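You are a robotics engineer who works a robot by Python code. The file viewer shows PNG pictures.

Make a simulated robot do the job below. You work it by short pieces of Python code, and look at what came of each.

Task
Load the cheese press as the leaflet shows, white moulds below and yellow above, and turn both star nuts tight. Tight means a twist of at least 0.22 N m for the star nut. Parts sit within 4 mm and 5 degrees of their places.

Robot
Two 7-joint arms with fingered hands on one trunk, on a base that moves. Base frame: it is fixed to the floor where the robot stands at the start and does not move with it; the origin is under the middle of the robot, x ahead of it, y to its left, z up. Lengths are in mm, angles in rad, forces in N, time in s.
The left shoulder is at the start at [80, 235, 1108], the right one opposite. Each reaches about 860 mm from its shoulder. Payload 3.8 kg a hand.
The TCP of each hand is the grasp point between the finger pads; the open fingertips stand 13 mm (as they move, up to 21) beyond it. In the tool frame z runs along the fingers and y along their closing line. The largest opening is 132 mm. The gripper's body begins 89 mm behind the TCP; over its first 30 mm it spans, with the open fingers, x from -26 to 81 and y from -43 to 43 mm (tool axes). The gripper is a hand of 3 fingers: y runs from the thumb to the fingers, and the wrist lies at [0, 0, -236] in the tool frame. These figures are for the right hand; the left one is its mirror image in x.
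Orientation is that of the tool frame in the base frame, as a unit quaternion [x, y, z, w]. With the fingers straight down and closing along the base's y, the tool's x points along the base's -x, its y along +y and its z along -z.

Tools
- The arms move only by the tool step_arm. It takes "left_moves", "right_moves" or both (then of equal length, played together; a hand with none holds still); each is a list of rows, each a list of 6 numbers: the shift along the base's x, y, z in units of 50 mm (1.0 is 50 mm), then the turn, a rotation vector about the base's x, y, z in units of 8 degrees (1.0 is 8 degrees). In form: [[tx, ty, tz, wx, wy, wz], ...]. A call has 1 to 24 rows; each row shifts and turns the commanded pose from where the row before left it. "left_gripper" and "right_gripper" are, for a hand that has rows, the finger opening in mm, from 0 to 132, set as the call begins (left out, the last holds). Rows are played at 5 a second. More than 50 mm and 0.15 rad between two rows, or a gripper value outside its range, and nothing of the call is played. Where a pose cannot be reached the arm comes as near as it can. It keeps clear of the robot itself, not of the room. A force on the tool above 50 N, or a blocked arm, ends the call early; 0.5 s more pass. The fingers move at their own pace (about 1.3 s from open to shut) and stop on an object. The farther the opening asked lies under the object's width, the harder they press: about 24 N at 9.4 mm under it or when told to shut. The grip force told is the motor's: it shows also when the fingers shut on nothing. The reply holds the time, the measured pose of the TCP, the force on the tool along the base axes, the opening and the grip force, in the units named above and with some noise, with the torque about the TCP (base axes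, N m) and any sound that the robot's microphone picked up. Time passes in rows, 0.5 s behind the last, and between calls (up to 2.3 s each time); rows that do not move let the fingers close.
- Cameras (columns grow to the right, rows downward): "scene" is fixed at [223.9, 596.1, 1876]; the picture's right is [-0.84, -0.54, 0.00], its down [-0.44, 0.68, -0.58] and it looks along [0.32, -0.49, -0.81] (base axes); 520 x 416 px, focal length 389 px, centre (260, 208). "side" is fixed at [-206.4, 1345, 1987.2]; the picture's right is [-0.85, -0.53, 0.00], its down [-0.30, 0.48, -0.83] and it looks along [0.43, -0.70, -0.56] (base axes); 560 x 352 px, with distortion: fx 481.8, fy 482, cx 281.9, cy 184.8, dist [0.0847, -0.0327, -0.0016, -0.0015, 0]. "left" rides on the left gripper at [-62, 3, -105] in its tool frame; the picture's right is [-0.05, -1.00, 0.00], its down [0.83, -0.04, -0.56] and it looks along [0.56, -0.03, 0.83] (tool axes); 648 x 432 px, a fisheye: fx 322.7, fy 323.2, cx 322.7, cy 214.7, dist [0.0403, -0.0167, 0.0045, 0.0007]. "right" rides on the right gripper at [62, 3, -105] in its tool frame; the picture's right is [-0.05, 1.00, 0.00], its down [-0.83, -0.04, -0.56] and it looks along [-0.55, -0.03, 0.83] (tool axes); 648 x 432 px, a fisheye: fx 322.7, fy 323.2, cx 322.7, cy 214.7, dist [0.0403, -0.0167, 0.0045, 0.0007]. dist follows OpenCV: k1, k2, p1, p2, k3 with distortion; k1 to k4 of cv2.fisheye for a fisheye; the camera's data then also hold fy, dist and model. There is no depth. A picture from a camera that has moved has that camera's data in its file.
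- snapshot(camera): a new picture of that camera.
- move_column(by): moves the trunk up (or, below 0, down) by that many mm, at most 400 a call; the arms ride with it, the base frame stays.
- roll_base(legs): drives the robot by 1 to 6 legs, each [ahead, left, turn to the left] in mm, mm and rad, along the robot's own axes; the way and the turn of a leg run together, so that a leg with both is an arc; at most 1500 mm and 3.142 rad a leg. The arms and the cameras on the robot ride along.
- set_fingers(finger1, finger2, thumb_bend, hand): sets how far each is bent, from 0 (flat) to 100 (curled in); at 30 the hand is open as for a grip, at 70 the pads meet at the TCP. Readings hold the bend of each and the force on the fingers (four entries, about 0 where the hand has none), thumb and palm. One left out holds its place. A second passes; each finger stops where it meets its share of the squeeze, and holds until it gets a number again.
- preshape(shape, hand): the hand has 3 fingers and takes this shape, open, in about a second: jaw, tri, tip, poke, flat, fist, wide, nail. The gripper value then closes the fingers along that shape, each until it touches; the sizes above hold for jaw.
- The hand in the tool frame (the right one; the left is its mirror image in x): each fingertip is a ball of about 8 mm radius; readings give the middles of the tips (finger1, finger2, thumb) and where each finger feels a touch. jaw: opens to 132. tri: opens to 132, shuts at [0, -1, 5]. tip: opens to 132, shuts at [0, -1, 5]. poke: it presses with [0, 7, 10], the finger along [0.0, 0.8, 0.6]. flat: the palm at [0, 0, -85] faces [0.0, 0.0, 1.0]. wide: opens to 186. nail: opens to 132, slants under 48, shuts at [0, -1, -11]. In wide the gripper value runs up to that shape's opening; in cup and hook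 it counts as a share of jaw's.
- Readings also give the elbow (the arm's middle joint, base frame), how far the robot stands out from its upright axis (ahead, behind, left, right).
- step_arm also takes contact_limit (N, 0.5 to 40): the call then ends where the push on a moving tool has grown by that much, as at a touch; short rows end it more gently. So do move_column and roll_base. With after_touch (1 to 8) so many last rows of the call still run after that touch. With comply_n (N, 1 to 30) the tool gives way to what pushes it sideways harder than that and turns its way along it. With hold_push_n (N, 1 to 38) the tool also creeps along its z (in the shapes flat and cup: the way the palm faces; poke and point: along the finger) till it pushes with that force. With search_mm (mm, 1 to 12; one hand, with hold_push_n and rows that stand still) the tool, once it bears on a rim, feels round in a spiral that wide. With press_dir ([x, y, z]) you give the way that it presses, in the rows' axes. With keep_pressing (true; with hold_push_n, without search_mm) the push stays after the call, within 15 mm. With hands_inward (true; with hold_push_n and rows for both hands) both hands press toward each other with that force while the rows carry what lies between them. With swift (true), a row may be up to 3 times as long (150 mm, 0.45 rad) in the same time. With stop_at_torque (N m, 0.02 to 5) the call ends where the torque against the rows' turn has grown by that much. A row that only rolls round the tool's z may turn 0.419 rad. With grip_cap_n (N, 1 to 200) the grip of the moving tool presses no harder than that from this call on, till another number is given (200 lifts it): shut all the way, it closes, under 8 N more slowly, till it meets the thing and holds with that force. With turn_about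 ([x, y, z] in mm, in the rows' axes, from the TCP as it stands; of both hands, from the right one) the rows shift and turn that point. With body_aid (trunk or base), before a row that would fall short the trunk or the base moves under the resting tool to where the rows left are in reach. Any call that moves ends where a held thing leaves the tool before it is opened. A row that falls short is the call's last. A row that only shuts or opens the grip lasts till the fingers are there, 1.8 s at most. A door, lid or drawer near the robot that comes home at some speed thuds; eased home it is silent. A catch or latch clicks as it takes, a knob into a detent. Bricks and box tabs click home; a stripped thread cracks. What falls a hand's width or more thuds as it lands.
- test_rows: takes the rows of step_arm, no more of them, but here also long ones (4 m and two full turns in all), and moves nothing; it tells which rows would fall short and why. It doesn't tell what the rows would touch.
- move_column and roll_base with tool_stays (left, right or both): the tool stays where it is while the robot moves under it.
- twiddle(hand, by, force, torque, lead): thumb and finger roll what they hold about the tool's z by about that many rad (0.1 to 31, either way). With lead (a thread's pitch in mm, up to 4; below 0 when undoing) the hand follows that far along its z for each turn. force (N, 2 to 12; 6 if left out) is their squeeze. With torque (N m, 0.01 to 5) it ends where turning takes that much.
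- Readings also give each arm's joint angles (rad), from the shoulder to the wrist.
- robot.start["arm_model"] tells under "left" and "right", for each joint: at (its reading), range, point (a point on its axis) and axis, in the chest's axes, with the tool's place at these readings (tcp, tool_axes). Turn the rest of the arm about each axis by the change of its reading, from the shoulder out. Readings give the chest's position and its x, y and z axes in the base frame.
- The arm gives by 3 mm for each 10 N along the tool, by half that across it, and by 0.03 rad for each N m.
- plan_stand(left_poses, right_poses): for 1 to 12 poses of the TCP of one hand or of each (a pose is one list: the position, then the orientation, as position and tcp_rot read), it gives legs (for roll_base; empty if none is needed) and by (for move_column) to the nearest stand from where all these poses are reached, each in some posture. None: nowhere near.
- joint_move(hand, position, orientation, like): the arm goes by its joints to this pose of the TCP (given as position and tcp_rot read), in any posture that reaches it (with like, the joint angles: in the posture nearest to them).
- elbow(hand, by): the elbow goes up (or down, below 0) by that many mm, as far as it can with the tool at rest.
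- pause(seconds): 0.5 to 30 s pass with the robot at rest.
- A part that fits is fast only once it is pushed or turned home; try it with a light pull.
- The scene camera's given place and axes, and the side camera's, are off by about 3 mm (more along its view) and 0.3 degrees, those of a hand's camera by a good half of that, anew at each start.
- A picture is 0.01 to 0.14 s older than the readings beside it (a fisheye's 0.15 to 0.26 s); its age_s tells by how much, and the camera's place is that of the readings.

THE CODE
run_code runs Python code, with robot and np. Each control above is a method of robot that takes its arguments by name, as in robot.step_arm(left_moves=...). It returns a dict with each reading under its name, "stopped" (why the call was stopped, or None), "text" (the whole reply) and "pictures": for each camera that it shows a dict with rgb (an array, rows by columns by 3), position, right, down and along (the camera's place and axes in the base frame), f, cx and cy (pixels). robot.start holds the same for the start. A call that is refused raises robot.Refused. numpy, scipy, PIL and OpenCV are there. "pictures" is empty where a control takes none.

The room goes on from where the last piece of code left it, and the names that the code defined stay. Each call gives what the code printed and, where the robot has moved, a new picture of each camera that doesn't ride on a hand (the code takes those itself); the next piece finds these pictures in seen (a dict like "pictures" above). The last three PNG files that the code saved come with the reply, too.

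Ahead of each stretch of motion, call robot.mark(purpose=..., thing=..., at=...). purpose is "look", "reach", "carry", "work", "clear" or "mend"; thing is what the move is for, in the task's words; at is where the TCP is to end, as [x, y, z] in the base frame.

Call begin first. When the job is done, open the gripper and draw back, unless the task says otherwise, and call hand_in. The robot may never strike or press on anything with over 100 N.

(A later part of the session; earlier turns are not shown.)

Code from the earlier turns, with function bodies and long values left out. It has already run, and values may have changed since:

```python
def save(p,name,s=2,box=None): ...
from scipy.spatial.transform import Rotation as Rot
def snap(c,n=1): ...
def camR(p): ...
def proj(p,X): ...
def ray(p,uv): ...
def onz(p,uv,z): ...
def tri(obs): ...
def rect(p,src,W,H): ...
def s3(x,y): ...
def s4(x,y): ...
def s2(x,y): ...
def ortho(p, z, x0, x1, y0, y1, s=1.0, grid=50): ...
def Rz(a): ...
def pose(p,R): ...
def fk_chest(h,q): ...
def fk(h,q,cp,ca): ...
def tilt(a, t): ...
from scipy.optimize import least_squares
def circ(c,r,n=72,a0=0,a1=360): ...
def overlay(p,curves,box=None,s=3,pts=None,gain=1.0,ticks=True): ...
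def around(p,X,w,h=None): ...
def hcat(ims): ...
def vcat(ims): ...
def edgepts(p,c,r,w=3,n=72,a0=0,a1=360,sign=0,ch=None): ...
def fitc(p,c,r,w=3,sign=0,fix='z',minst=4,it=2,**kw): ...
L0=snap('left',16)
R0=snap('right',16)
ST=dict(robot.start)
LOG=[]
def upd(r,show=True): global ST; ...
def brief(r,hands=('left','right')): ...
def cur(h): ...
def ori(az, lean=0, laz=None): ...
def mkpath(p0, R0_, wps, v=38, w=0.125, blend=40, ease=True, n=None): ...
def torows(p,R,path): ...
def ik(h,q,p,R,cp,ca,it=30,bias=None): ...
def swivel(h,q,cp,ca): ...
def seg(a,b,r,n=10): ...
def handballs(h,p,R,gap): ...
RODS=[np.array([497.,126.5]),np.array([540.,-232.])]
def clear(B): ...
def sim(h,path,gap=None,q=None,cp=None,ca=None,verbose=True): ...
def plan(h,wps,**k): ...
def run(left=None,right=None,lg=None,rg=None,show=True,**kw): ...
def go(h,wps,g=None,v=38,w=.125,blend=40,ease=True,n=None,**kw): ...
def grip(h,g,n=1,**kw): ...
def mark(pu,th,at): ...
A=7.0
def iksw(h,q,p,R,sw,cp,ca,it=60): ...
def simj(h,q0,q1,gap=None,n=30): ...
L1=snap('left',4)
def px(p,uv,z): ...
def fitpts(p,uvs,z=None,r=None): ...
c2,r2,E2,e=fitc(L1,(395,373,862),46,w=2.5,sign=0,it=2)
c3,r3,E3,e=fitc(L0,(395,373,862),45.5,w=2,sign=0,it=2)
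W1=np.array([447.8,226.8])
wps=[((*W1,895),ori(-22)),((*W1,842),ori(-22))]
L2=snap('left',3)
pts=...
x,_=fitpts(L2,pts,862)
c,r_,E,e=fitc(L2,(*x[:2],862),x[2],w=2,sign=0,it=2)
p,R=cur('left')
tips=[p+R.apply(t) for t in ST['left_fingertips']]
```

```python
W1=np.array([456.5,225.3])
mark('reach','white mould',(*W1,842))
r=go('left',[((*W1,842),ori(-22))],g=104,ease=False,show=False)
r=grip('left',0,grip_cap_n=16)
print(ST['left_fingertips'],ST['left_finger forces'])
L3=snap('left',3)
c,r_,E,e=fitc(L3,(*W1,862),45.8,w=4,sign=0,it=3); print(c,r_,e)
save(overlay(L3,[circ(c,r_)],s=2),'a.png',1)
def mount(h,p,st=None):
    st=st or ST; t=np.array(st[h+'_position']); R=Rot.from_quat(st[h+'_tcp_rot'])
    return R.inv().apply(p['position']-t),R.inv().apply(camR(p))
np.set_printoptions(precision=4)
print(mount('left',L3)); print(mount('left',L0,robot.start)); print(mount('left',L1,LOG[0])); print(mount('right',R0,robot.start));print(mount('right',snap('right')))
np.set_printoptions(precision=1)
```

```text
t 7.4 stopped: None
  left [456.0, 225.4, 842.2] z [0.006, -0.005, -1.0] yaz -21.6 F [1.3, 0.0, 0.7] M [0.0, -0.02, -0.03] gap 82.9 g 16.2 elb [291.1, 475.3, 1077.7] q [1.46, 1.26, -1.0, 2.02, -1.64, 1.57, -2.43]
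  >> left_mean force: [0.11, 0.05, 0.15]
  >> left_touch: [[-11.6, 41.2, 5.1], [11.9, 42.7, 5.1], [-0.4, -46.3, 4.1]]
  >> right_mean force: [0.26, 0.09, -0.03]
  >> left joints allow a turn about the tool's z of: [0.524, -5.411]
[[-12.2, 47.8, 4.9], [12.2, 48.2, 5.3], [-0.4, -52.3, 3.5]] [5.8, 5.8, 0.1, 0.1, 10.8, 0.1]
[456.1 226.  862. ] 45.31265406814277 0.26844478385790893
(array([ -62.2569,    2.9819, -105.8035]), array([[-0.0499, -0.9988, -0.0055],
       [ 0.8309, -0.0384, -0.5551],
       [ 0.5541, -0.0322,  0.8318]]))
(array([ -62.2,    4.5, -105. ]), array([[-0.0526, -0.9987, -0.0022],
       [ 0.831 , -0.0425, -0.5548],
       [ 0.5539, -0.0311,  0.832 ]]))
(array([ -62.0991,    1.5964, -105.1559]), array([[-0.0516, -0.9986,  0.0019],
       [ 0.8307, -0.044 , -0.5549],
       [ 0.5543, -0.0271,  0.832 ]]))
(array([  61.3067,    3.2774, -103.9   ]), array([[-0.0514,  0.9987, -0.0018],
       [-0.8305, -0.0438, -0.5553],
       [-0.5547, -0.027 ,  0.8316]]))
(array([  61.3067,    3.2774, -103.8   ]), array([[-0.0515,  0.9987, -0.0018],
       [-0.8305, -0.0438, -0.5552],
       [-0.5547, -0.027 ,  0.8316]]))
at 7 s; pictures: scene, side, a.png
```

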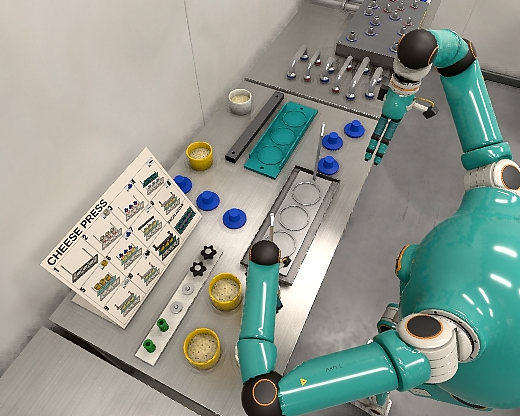

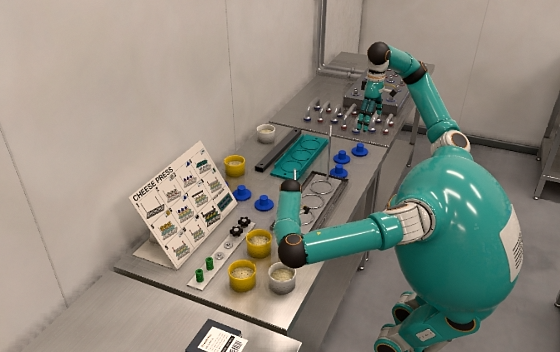

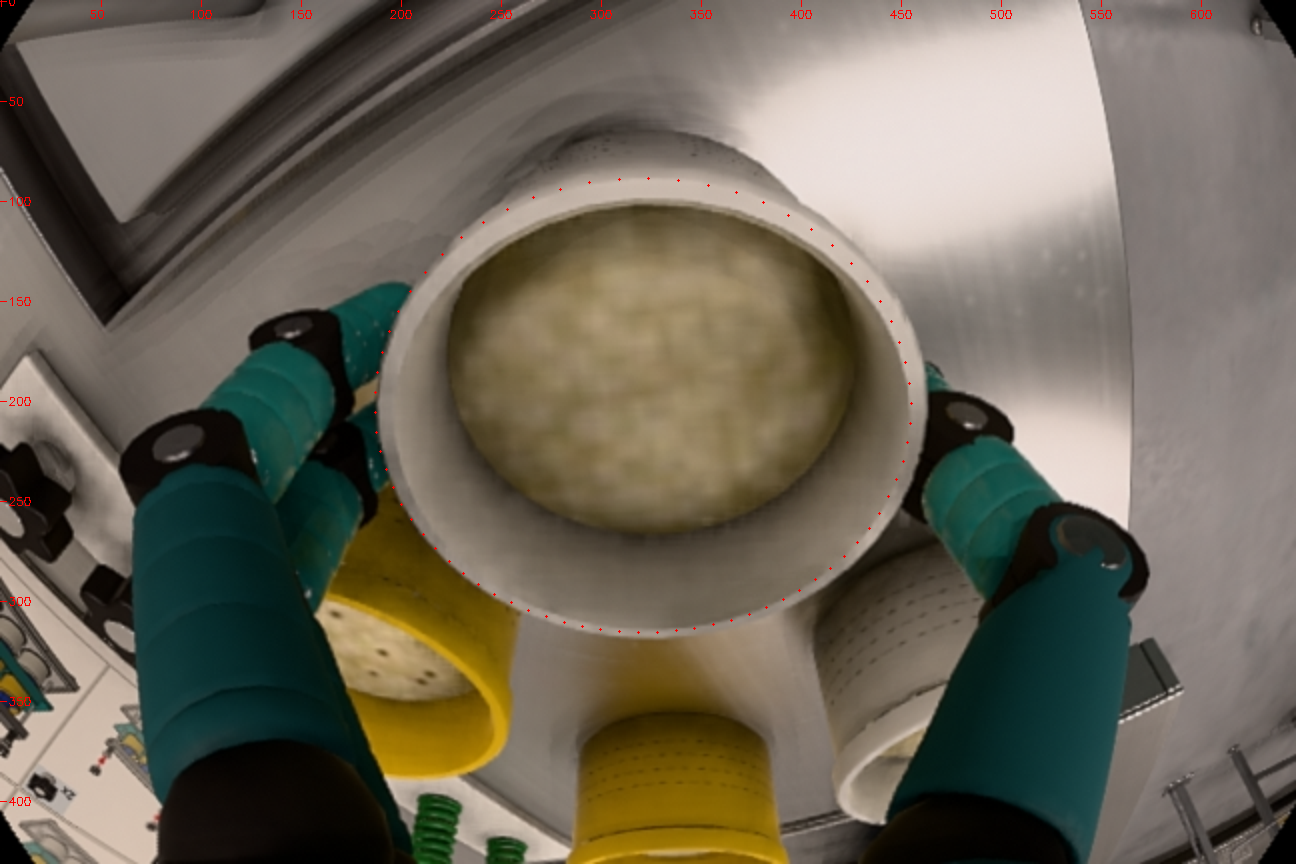

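```python
MT={'left':[mount('left',L0,robot.start),mount('left',L1,LOG[0]),mount('left',L3)],'right':[mount('right',R0,robot.start)]}
CAM={}
def sync(h,rec=True):
    p=snap(h,1); CAM[h]=p
    if rec:
        m=mount(h,p)
        if all(np.linalg.norm(m[0]-k[0])>.2 for k in MT[h][-2:]): MT[h].append(m)
def mnt(h):
    sx=1 if h=='right' else -1
    pos=np.array([sx*62,3.2,-105.]); al=np.array([-sx*.5545,-.029,.8317]); ri=np.array([-.052,sx*.9986,0]); M0=np.array([ri,np.cross(al,ri),al])
    pos=(3*pos+sum(m[0] for m in MT[h]))/(3+len(MT[h])); M=3*M0+sum(m[1] for m in MT[h]); U,_,V=np.linalg.svd(M)
    return pos,U@V
def tcp_of(h,p):
    pos,M=mnt(h); Rm=camR(p).T@M; R=Rot.from_matrix(Rm); return p['position']-R.apply(pos),R
def cur(h):
    sync(h); return tcp_of(h,CAM[h])
def sw(h): return swivel(h,ST[h+'_joint angles'],np.array(ST['chest position']),ST['chest axes'])
print(cur('left')[0])
wps=[((450,225,905),ori(-22)),((385,165,910),ori(-8)),((385,60,910),ori(A))]
sim('left',plan('left',wps))
mark('carry','white mould',(522,-54,868))
r=go('left',wps); print(sw('left'))
if not r['stopped']:
    r=upd(robot.elbow(hand='left',by=170)); print(sw('left'))
L4=snap('left',3)
save(overlay(L4,[circ((509,56,826),48),circ((522,-54,826),48),np.array([[*RODS[0],z] for z in range(826,1090,10)])],s=2),'a.png',1)
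```

```text
[455.5 225.4 842.8]
left rows 8 err 0.0 hand {'rodL': 37, 'rodR': 245, 'leaf': 257} arm {'rodL': 67, 'rodR': 293, 'leaf': 380} elbow [ 380.  355. 1096.] swivel 82 maxreach 376 q [1.76, 0.85, -1.05, 2.12, -1.53, 1.74, -1.36]
t 9.5 stopped: None
  left [386.7, 58.7, 909.6] z [-0.0, 0.006, -1.0] yaz 6.9 F [0.3, -0.2, -2.5] M [-0.02, 0.0, -0.01] gap 81.0 g 16.2 elb [381.8, 351.8, 1098.9] q [1.78, 0.85, -1.07, 2.12, -1.52, 1.73, -1.36]
  >> left_touch: [[-10.7, 42.7, 5.5], [12.6, 43.0, 5.0], [-0.1, -44.8, 4.2]]
  >> left joints allow a turn about the tool's z of: [1.571, -4.363]
(np.float64(83.27179979208162), np.float64(355.63645861877717))
t 11.2 stopped: None
  left [386.2, 59.4, 909.3] z [0.001, 0.004, -1.0] yaz 6.8 F [0.6, -0.3, -2.7] M [0.01, -0.02, 0.03] gap 81.0 g 15.6 elb [347.2, 328.2, 1271.2] q [2.44, 0.92, -1.85, 2.12, -1.23, 1.11, -1.48]
  right [345.1, -138.9, 1205.0] z [0.0, 0.0, -1.0] yaz 89.9 F [0.1, -0.3, -0.2] M [0.03, 0.02, -0.02] gap 132.1 g 0.1 elb [290.6, -395.2, 1297.5] q [2.5, 1.18, -1.07, 1.81, 2.33, -2.01, -0.12]
  >> left_touch: [[-10.8, 42.8, 5.4], [11.8, 42.3, 4.5], [0.3, -44.4, 4.7]]
(np.float64(122.11553984931322), np.float64(354.3004985071562))
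at 11 s; pictures: scene, side, a.png
```

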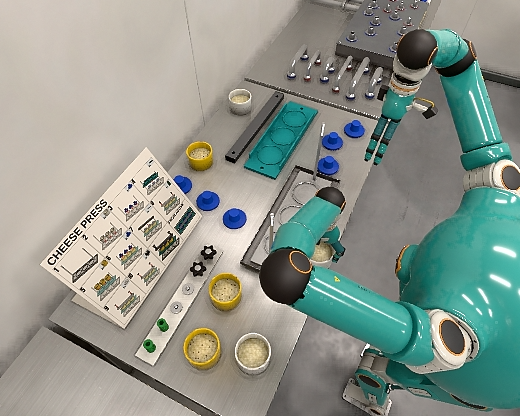

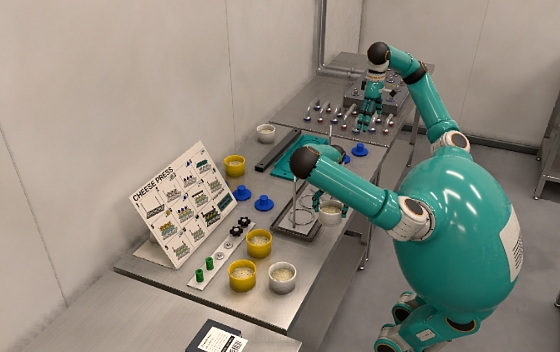

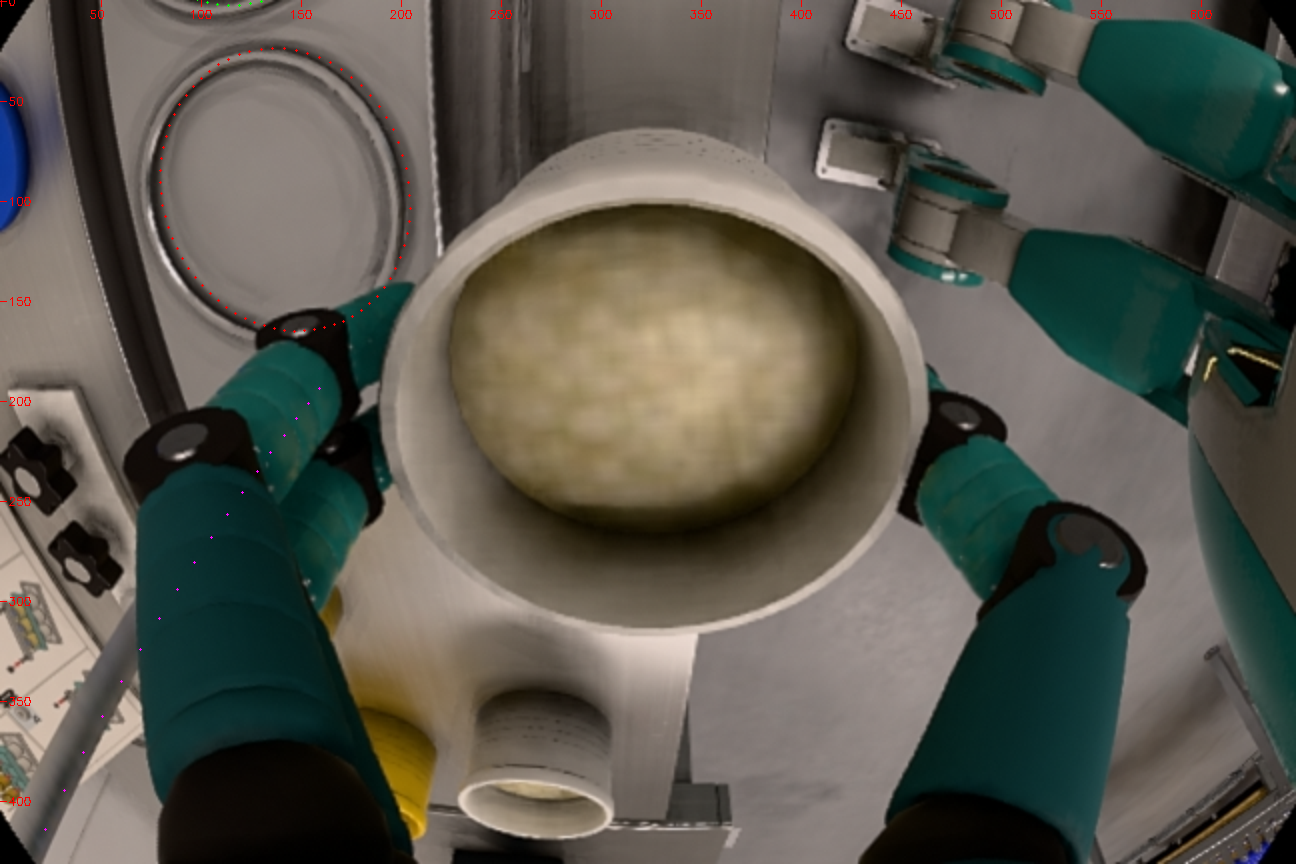

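```python
sc2=snap('scene',6); sd2=snap('side',6)
ims=[]
for z in (825,832):
    ims.append(hcat([ortho(p,z,430,590,-20,150,2.8,20) for p in (L4,L0,R0)]))
save(vcat(ims),'a.png',1)
save(hcat([overlay(sc2,[],(235,150,350,285),6),overlay(sd2,[],(265,110,360,245),6)]),'b.png',1)
```

```text
at 11 s; pictures: a.png, b.png
```

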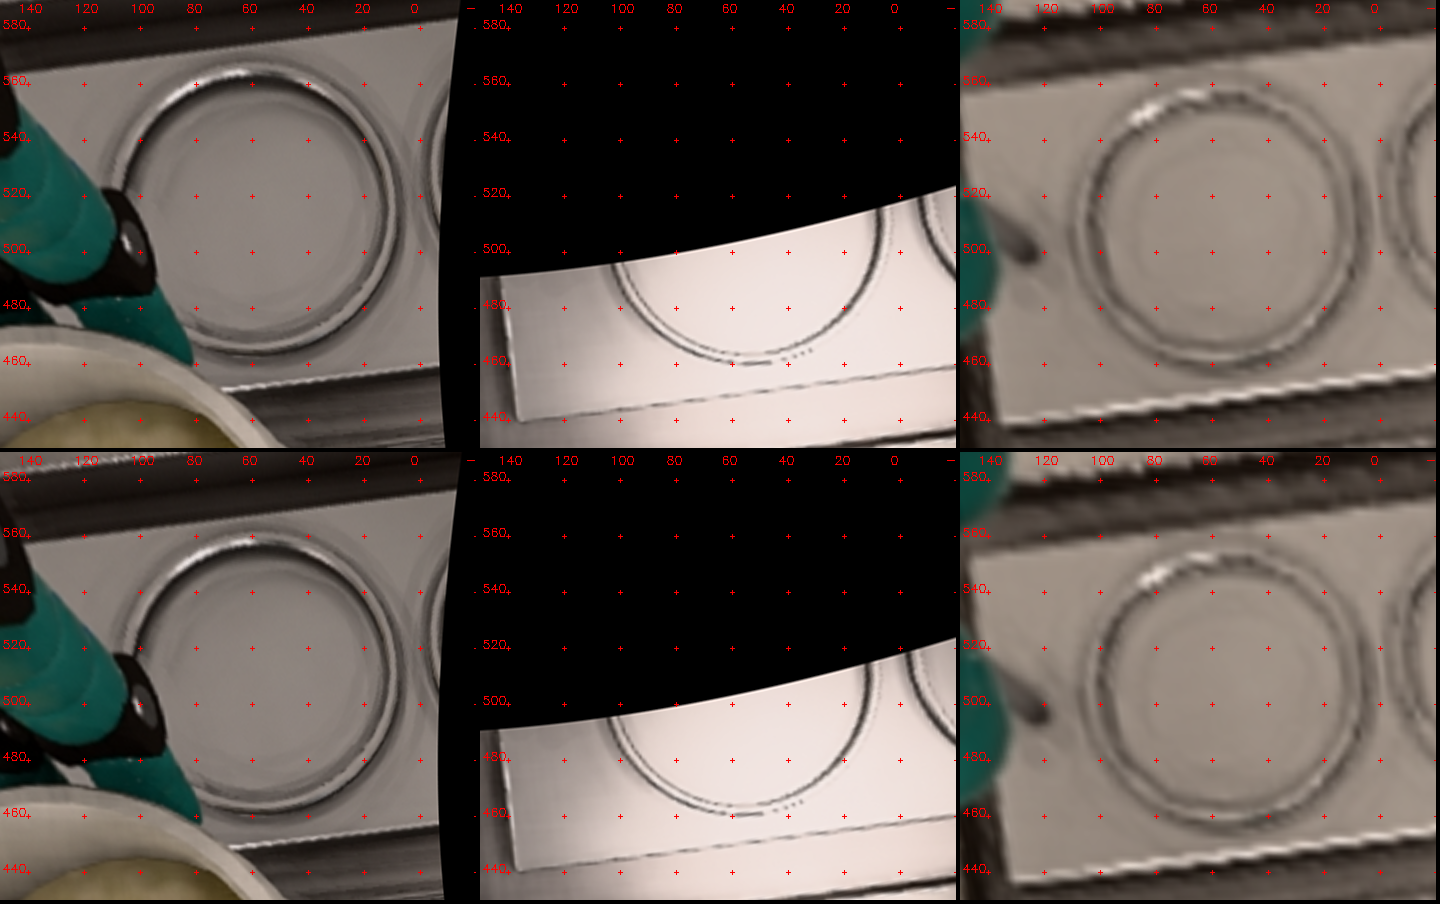

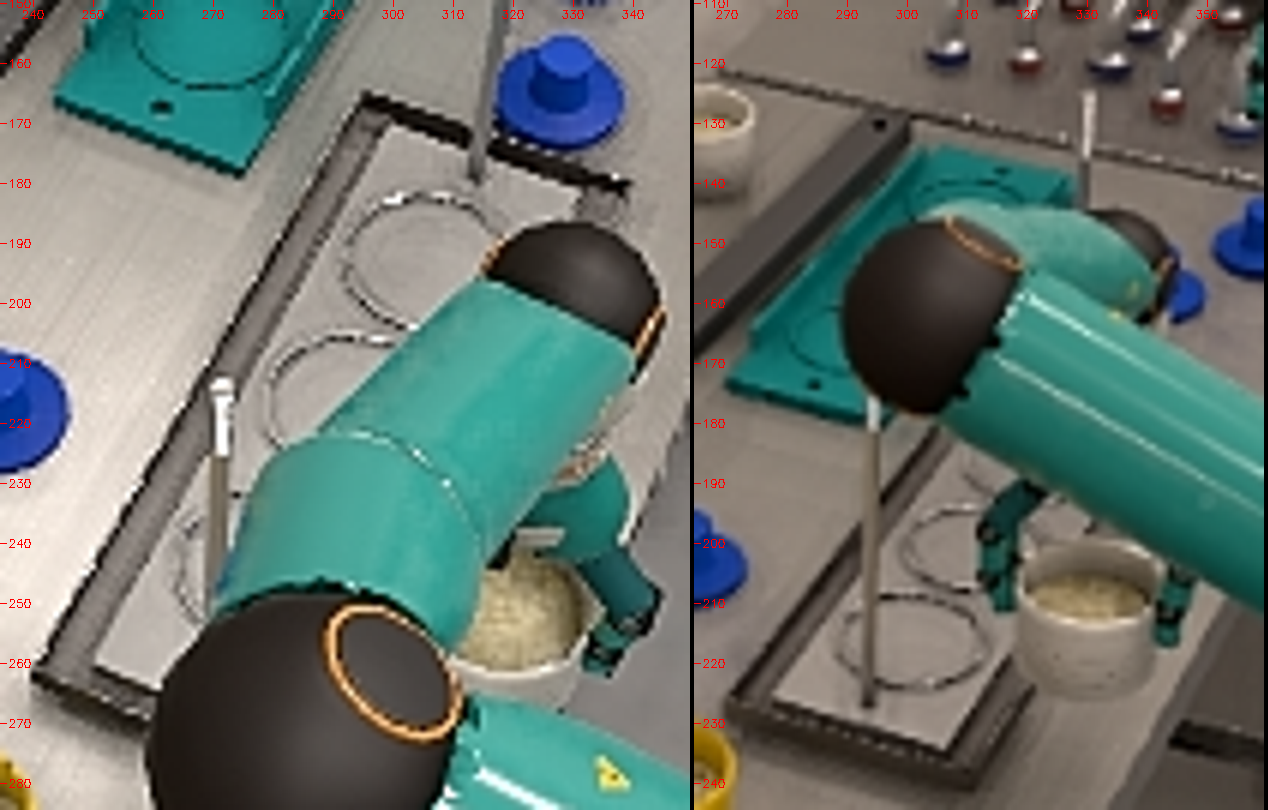

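```python
wps=[((440,-25,910),ori(A)),((523,-52.7,905),ori(A)),((523,-52.7,893),ori(A))]
sim('left',plan('left',wps))
mark('carry','white mould',(523,-53,873))
r=go('left',wps); print(sw('left'))
L5=snap('left',4); t,R=cur('left'); print(t)
save(overlay(L5,[circ((509.5,56.5,832),48),circ((523,-52.7,832),48),circ(t+[0,0,19],45.8),circ(t+[0,0,-43],43),np.array([[*RODS[0],z] for z in range(830,1090,10)])],s=2.4),'a.png',1)
save(ortho(L5,832,440,600,-130,160,5,20),'b.png',1)
```

```text
left rows 7 err 0.0 hand {'rodL': 64, 'rodR': 90, 'leaf': 250} arm {'rodL': 53, 'rodR': 142, 'leaf': 379} elbow [ 388.  202. 1208.] swivel 121 maxreach 528 q [2.29, 0.49, -1.78, 1.31, -1.12, 1.26, -1.84]
t 13.3 stopped: None
  left [523.1, -52.2, 891.8] z [-0.004, 0.001, -1.0] yaz 6.8 F [0.3, -0.6, -2.5] M [-0.01, -0.04, -0.01] gap 81.0 g 15.9 elb [390.0, 205.9, 1205.0] q [2.28, 0.49, -1.77, 1.31, -1.13, 1.27, -1.84]
  >> left_touch: [[-12.5, 43.6, 5.2], [11.8, 43.2, 4.6], [0.1, -45.1, 4.1]]
  >> left joints allow a turn about the tool's z of: [1.222, -5.236]
(np.float64(120.06007547967383), np.float64(528.3970278879518))
[520.2 -51.9 892.3]
at 13 s; pictures: scene, side, a.png, b.png
```

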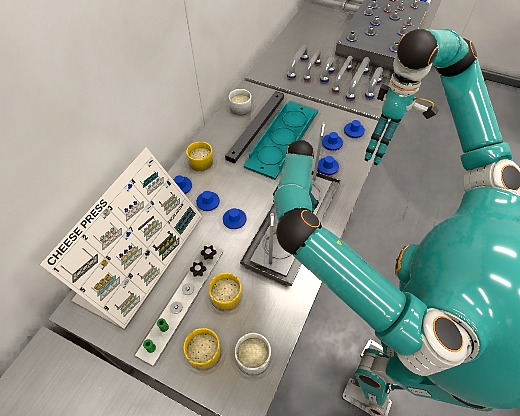

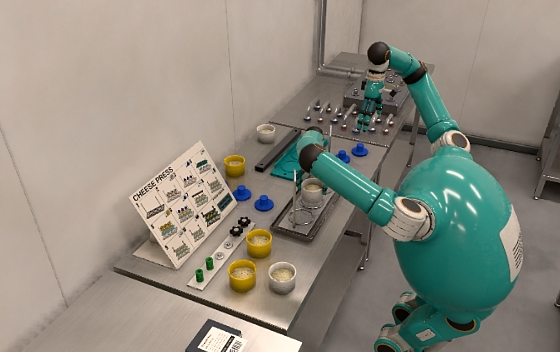

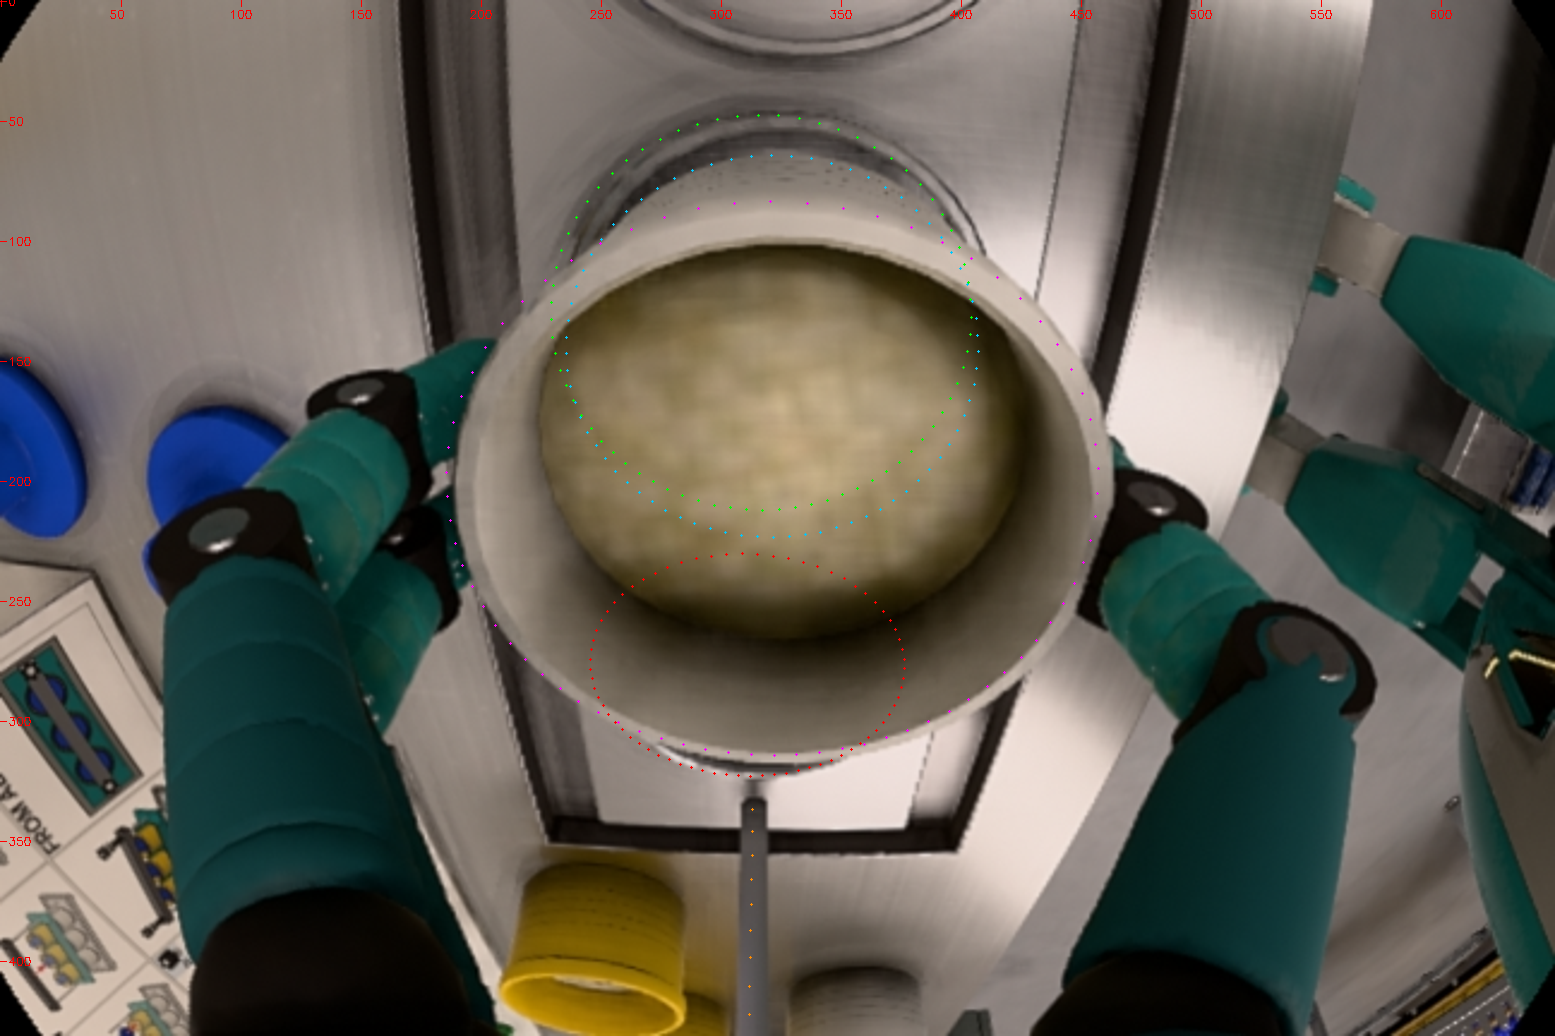

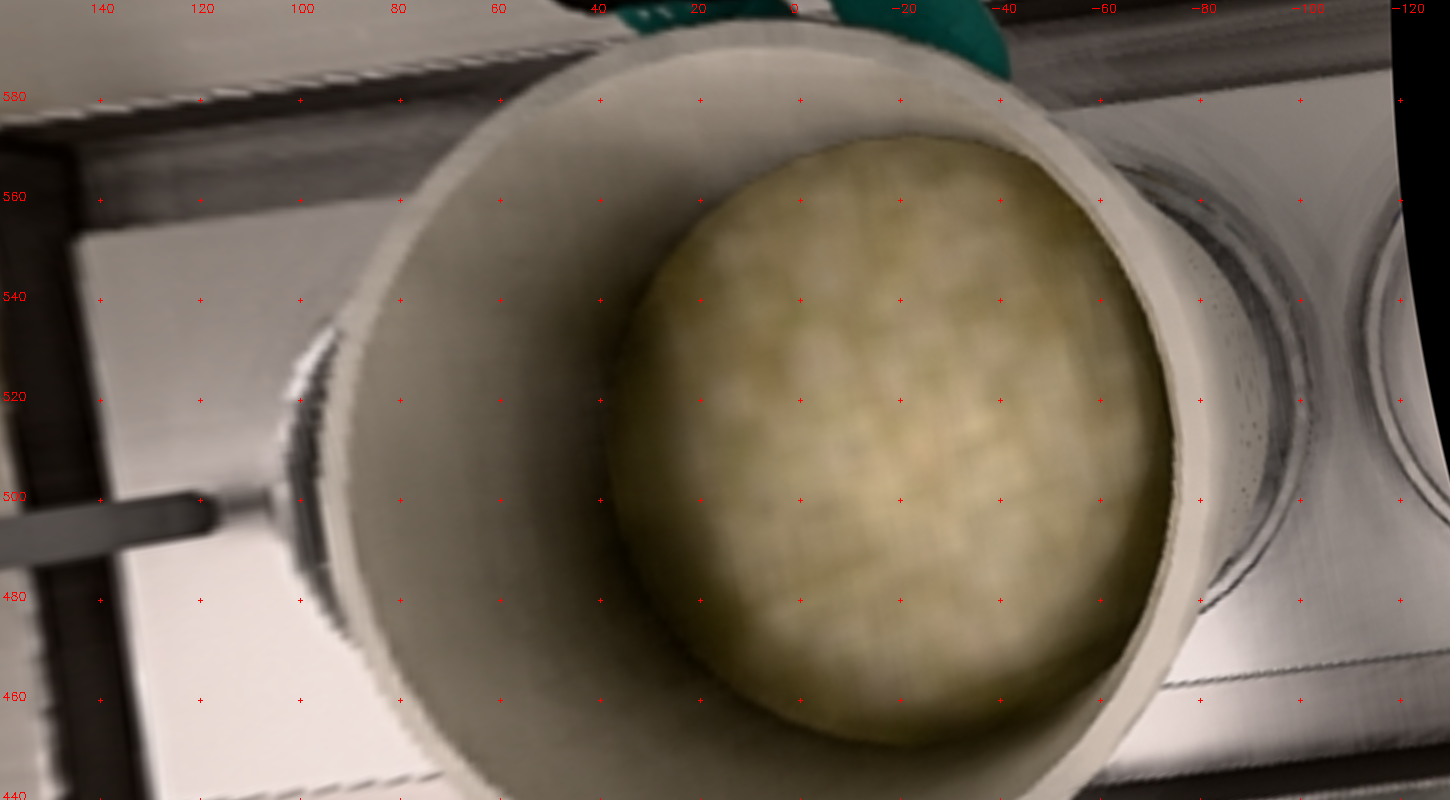

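```python
EST={}; VAR={}
def meas(h):
    sync(h); pc,Rc=tcp_of(h,CAM[h]); pr=np.array(ST[h+'_position'],float); Rr=Rot.from_quat(ST[h+'_tcp_rot'])
    return (pc+pr)/2,Rot.concatenate([Rc,Rr]).mean()
def fuse(h,reset=False,q=.12):
    p,R=meas(h)
    if reset or h not in EST or np.linalg.norm(p-EST[h][0])>4 or (R*EST[h][1].inv()).magnitude()>.03:
        EST[h]=(p,R); VAR[h]=.5; return
    VAR[h]+=q; k=VAR[h]/(VAR[h]+.5); VAR[h]*=1-k
    p0,R0_=EST[h]; EST[h]=(p0+k*(p-p0),Rot.from_rotvec(k*(R*R0_.inv()).as_rotvec())*R0_)
def cur(h): return EST[h][0].copy(),EST[h][1]
def run(left=None,right=None,lg=None,rg=None,show=True,**kw):
    pas={h:pa for h,pa in(('left',left),('right',right)) if pa}
    rows={h:torows(*cur(h),pa) for h,pa in pas.items()}
    n=max(len(r) for r in rows.values())
    for h in rows: rows[h]+=[[0.]*6]*(n-len(rows[h]))
    nc=-(-n//24); sz=-(-n//nc)
    for i in range(0,n,sz):
        a={h+'_moves':r[i:i+sz] for h,r in rows.items()}
        if lg is not None: a['left_gripper']=lg
        if rg is not None: a['right_gripper']=rg
        r=upd(robot.step_arm(**a,**kw),False)
        if r['stopped']: break
    for h in pas:
        if r['stopped']: fuse(h,True)
        else: EST[h]=pas[h][-1]; fuse(h)
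    if show:
        brief(r,list(rows))
        for h in pas: print('  est',h,EST[h][0],'swivel %.0f reach %.0f'%sw(h))
    return r
def look(h,n=3):
    # hand picture, with the camera put at the fused tool pose
    p=snap(h,n); t,R=cur(h); pos,M=mnt(h); p['position']=t+R.apply(pos); p['right'],p['down'],p['along']=R.apply(M); p['tcp']=(t,R); return p
def rel(h,d,**k):
    p,R=cur(h); return go(h,[(p+np.array(d,float),R)],**k)
fuse('left',True); fuse('right',True); EST['left']=(np.array([522.3,-52.3,892.4]),ori(A))
mark('carry','white mould',(522,-53,872))
r=rel('left',(-.3,-.6,-26),v=6,ease=False,contact_limit=3)
L6=look('left'); t,R=cur('left')
save(overlay(L6,[circ((522,-52.8,832),48),circ(t+[0,0,-43],43)],(180,0,480,160),s=5),'a.png',1)
```

```text
t 15.1 stopped: stopped in row 5 (left hand): the force on the tool changed by as much as was asked; the commanded pose now lies on the row's line, as far along as the tool got
  left [522.7, -52.7, 870.9] z [-0.004, 0.001, -1.0] yaz 6.9 F [-0.1, 0.2, -2.2] M [0.0, -0.03, 0.0] gap 80.6 g 15.8 elb [391.9, 198.2, 1198.8] q [2.26, 0.47, -1.8, 1.31, -1.14, 1.22, -1.84]
  >> left_touch: [[-12.3, 42.1, 4.9], [11.3, 42.1, 4.8], [-0.6, -44.8, 4.2]]
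  >> left joints allow a turn about the tool's z of: [1.222, -5.236]
  >> stopped in row 5 (left hand): the force on the tool changed by as much as was asked; the commanded pose now lies on the row's line, as far along as the tool got
  est left [522.8 -52.5 870.4] swivel 121 reach 528
at 15 s; pictures: scene, side, a.png
```

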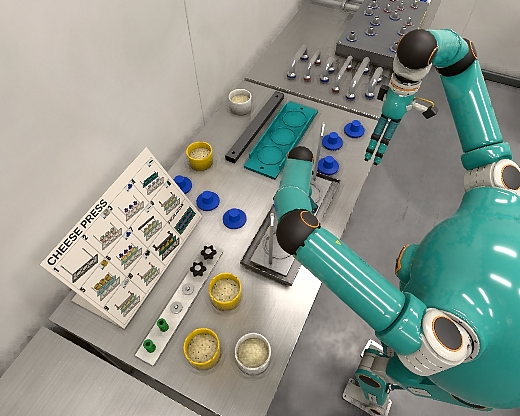

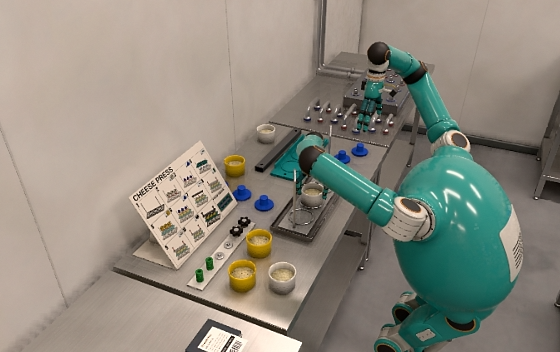

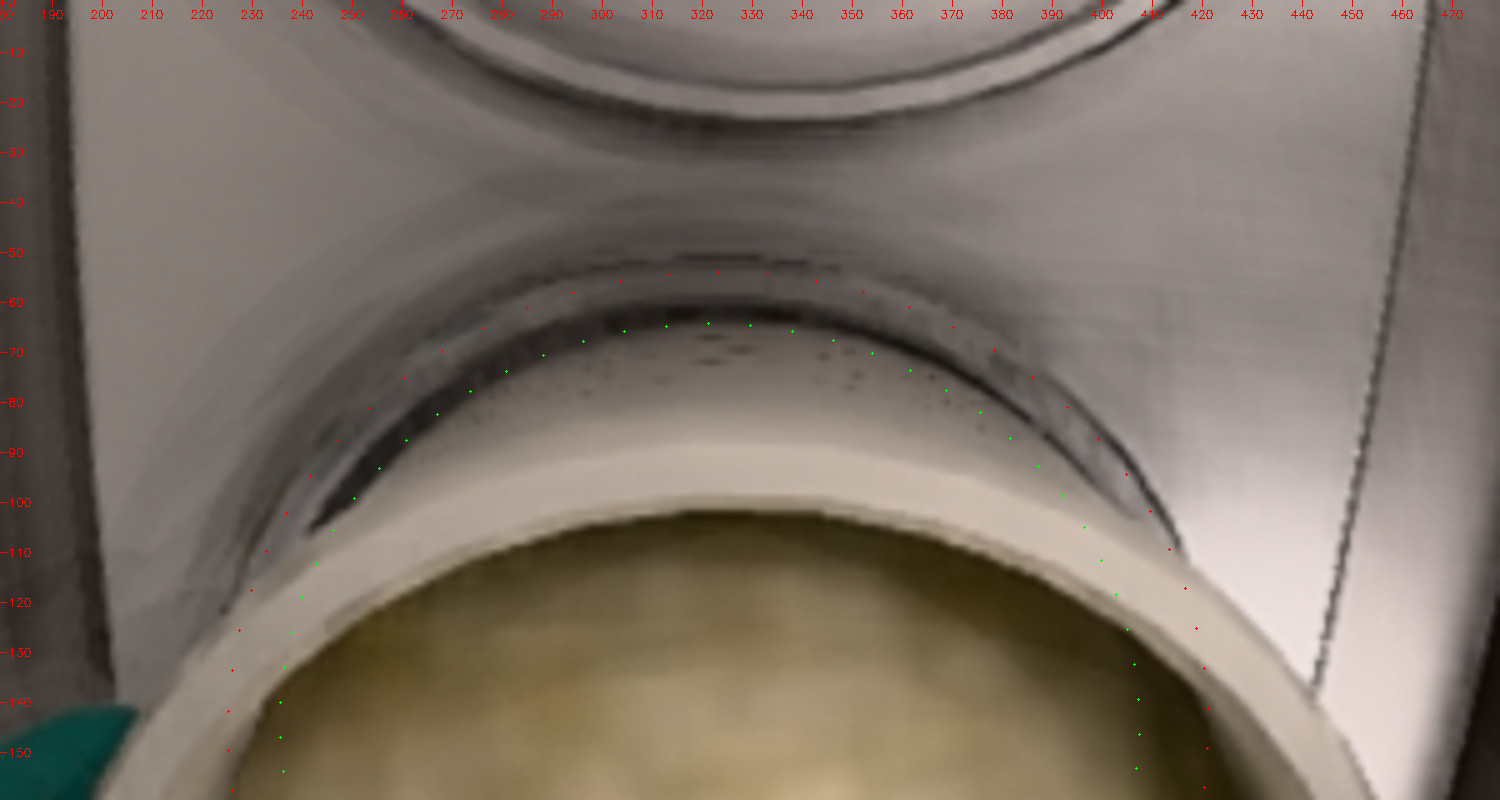

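```python
mark('clear','white mould',(523,-53,930))
r=rel('left',(0,0,-1),g=108,ease=False,n=3,show=False)
print(ST['left_finger_gap'])
p,R=cur('left'); W2=np.array([396.8,375.8])
wps=[((p[0],p[1],935),R),((420,10,940),ori(A)),((385,130,940),ori(A)),((*W2,930),ori(-10)),((*W2,895),ori(-10))]
sim('left',plan('left',wps,v=45,blend=35))
mark('reach','white mould',(*W2,842))
r=go('left',wps,v=45,blend=35)
L7=look('left',1)
c,r_,E,e=fitc(L7,(*W2,862),45.6,w=3,sign=0,it=2); print(c,r_,e)
save(overlay(L7,[circ(c,r_)],s=2),'a.png',1)
```

```text
106.9
left rows 15 err 0.0 hand {'rodL': 25, 'rodR': 90, 'leaf': 240} arm {'rodL': 53, 'rodR': 142, 'leaf': 379} elbow [ 155.  535. 1205.] swivel 108 maxreach 529 q [2.32, 1.84, -2.02, 2.14, -1.4, 1.31, -2.63]
t 20.5 stopped: None
  left [395.5, 376.8, 894.3] z [0.002, -0.006, -1.0] yaz -9.8 F [-0.2, -0.9, -0.3] M [0.02, 0.0, -0.02] gap 106.9 g 0.1 elb [151.2, 534.9, 1203.8] q [2.28, 1.85, -1.98, 2.15, -1.4, 1.31, -2.63]
  >> left joints allow a turn about the tool's z of: [0.349, -5.585]
  est left [396.4 376.2 894.9] swivel 107 reach 348
[396.7 374.6 862. ] 45.55193502847475 0.16053140054240345
at 20 s; pictures: scene, side, a.png
```

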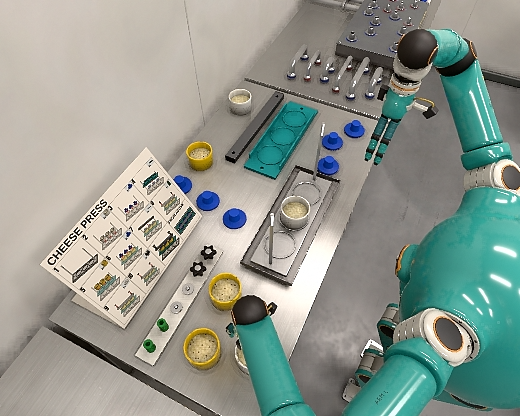

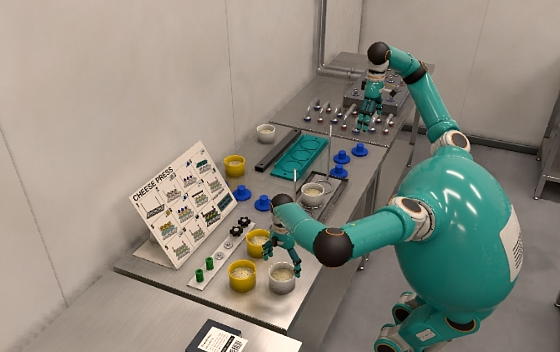

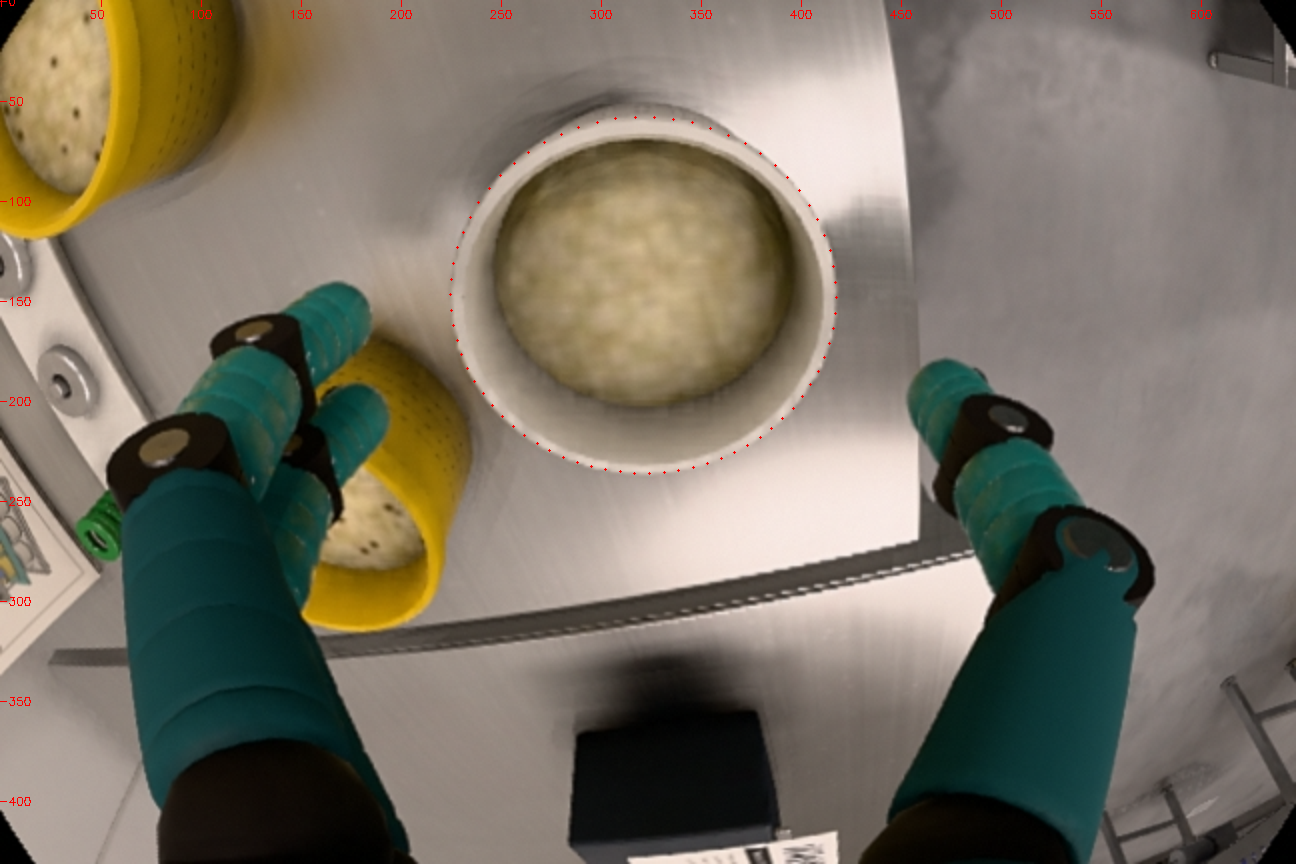

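```python
W2=np.array([396.7,375.0]); SL=np.array([509.3,56.4])
for ln in (0,12,18):
    oa=ori(-10,ln,80); ob=ori(A,ln,97)
    pa=plan('left',[((*W2,842),oa)]); q=sim('left',pa,verbose=False)
    pb=mkpath(*pa[-1],[((*W2,905),oa),((380,150,910),ob),((400,45,910),ob),((*SL,905),ob),((*SL,870),ob)],v=45)
    sim('left',pb,gap=92,q=q)
```

```text
left rows 14 err 0.0 hand {'rodL': 13, 'rodR': 200, 'leaf': 219} arm {'rodL': 3, 'rodR': 248, 'leaf': 352} elbow [ 380.  305. 1210.] swivel 119 maxreach 465 q [2.23, 0.8, -1.82, 1.65, -1.24, 1.18, -1.83]
left rows 14 err 0.0 hand {'rodL': 38, 'rodR': 178, 'leaf': 219} arm {'rodL': 20, 'rodR': 199, 'leaf': 353} elbow [ 390.  259. 1203.] swivel 120 maxreach 491 q [2.24, 0.66, -1.81, 1.52, -1.26, 1.39, -1.8]
left rows 14 err 0.0 hand {'rodL': 38, 'rodR': 169, 'leaf': 219} arm {'rodL': 21, 'rodR': 175, 'leaf': 353} elbow [ 393.  236. 1197.] swivel 120 maxreach 505 q [2.23, 0.58, -1.81, 1.44, -1.27, 1.49, -1.8]
at 20 s; pictures: none, as the robot has not moved
```

```python
oa=ori(-10,15,80); ob=ori(A,15,97)
mark('reach','white mould',(*W2,842))
r=go('left',[((*W2,865),oa),((*W2,842),oa)],v=25)
Lx=look('left',1); c,r_,E,e=fitc(Lx,(*W2,862),45.6,w=4,sign=0,it=2); print(c,r_,e)
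if np.linalg.norm(c[:2]-W2)<3:
    r=grip('left',0,grip_cap_n=16); fuse('left')
L8=look('left'); c,r_,E,e=fitc(L8,(*W2,862),45.6,w=4,sign=0,it=2); print(c,r_,e,cur('left')[0])
save(overlay(L8,[circ(c,r_),circ((*c[:2],800),43)],s=2),'a.png',1)
```

```text
t 21.9 stopped: None
  left [396.4, 373.8, 843.2] z [0.046, 0.254, -0.966] yaz -10.0 F [0.8, 0.4, -0.3] M [0.01, 0.02, 0.04] gap 106.9 g 0.1 elb [209.8, 514.8, 1205.3] q [2.23, 1.65, -2.1, 2.25, -1.73, 1.29, -2.28]
  >> left joints allow a turn about the tool's z of: [0.698, -5.236]
  est left [396.5 374.7 842.6] swivel 116 reach 321
[396.3 375.8 862. ] 45.62905979781883 0.1989889747082607
t 24.0 stopped: None
  left [395.9, 373.9, 843.1] z [0.046, 0.254, -0.966] yaz -9.9 F [-0.9, -0.3, -0.5] M [0.01, -0.03, -0.03] gap 79.1 g 16.3 elb [211.2, 515.5, 1206.7] q [2.23, 1.65, -2.1, 2.25, -1.73, 1.29, -2.28]
  >> left_mean force: [0.14, 0.12, -0.17]
  >> left_touch: [[-9.1, 40.4, 4.3], [11.0, 40.2, 4.8], [1.2, -47.3, 3.7]]
  >> right_mean force: [0.16, 0.08, 0.07]
  >> left joints allow a turn about the tool's z of: [0.698, -5.236]
[396.6 377.  862. ] 46.52859909677681 0.3602287683431129 [396.1 374.5 842.9]
at 24 s; pictures: scene, side, a.png
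```

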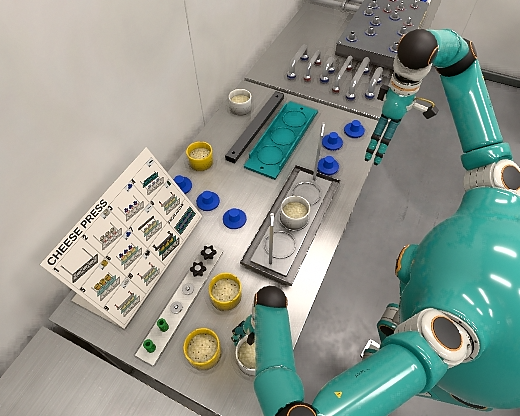

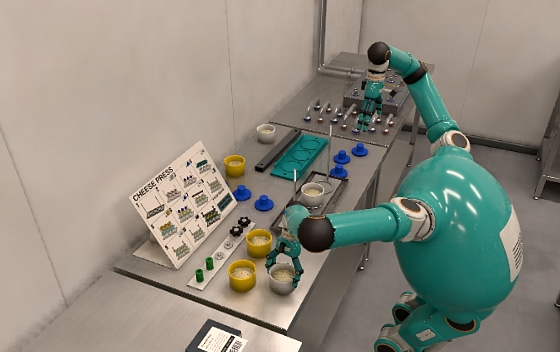

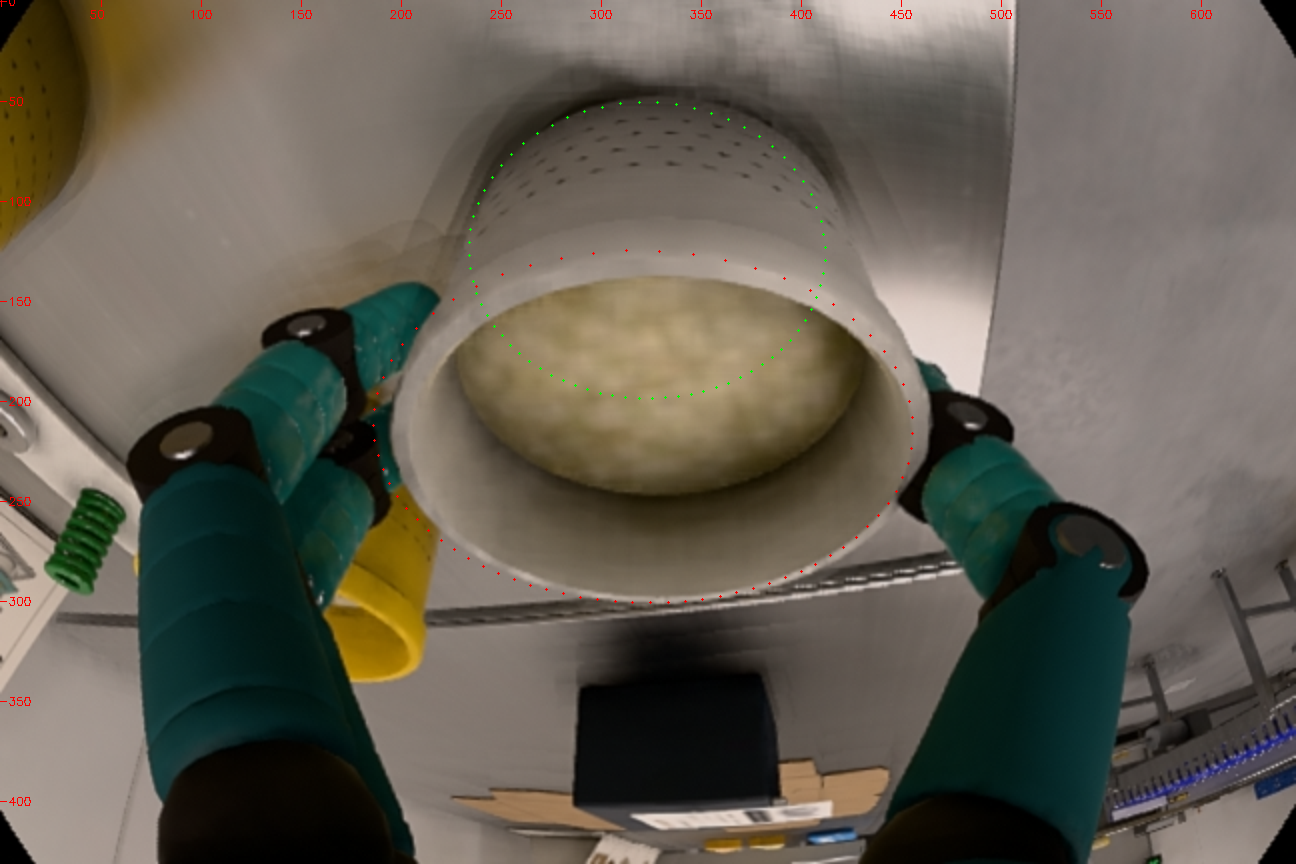

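```python
p,R=cur('left'); tg=SL+2.5*np.array([.99,.12])
wps=[((p[0],p[1],905),oa),((378,170,910),ob),((395,42,910),ob),((*tg,908),ob),((*tg,890),ob)]
sim('left',plan('left',wps,v=42))
mark('carry','white mould',(*tg,871))
r=go('left',wps,v=42)
L9=look('left'); t,R=cur('left')
save(overlay(L9,[circ((*SL,832),48),circ(t+[-2.5,0,19],45.6),circ(t+[-2.5,0,-43],43)],s=2.4),'a.png',1)
```

```text
left rows 14 err 0.0 hand {'rodL': 46, 'rodR': 173, 'leaf': 228} arm {'rodL': 37, 'rodR': 189, 'leaf': 361} elbow [ 387.  247. 1214.] swivel 121 maxreach 501 q [2.28, 0.62, -1.82, 1.46, -1.22, 1.46, -1.82]
t 27.3 stopped: None
  left [512.4, 57.2, 890.1] z [-0.033, 0.259, -0.965] yaz 7.0 F [0.0, 0.2, -3.5] M [-0.04, -0.01, 0.02] gap 78.5 g 15.8 elb [387.3, 245.2, 1212.4] q [2.27, 0.62, -1.81, 1.46, -1.24, 1.47, -1.82]
  >> left_touch: [[-9.9, 40.9, 5.7], [10.7, 41.0, 4.4], [0.9, -46.7, 4.1]]
  >> left joints allow a turn about the tool's z of: [1.222, -5.236]
  est left [511.9  56.9 890.3] swivel 121 reach 502
at 27 s; pictures: scene, side, a.png
```

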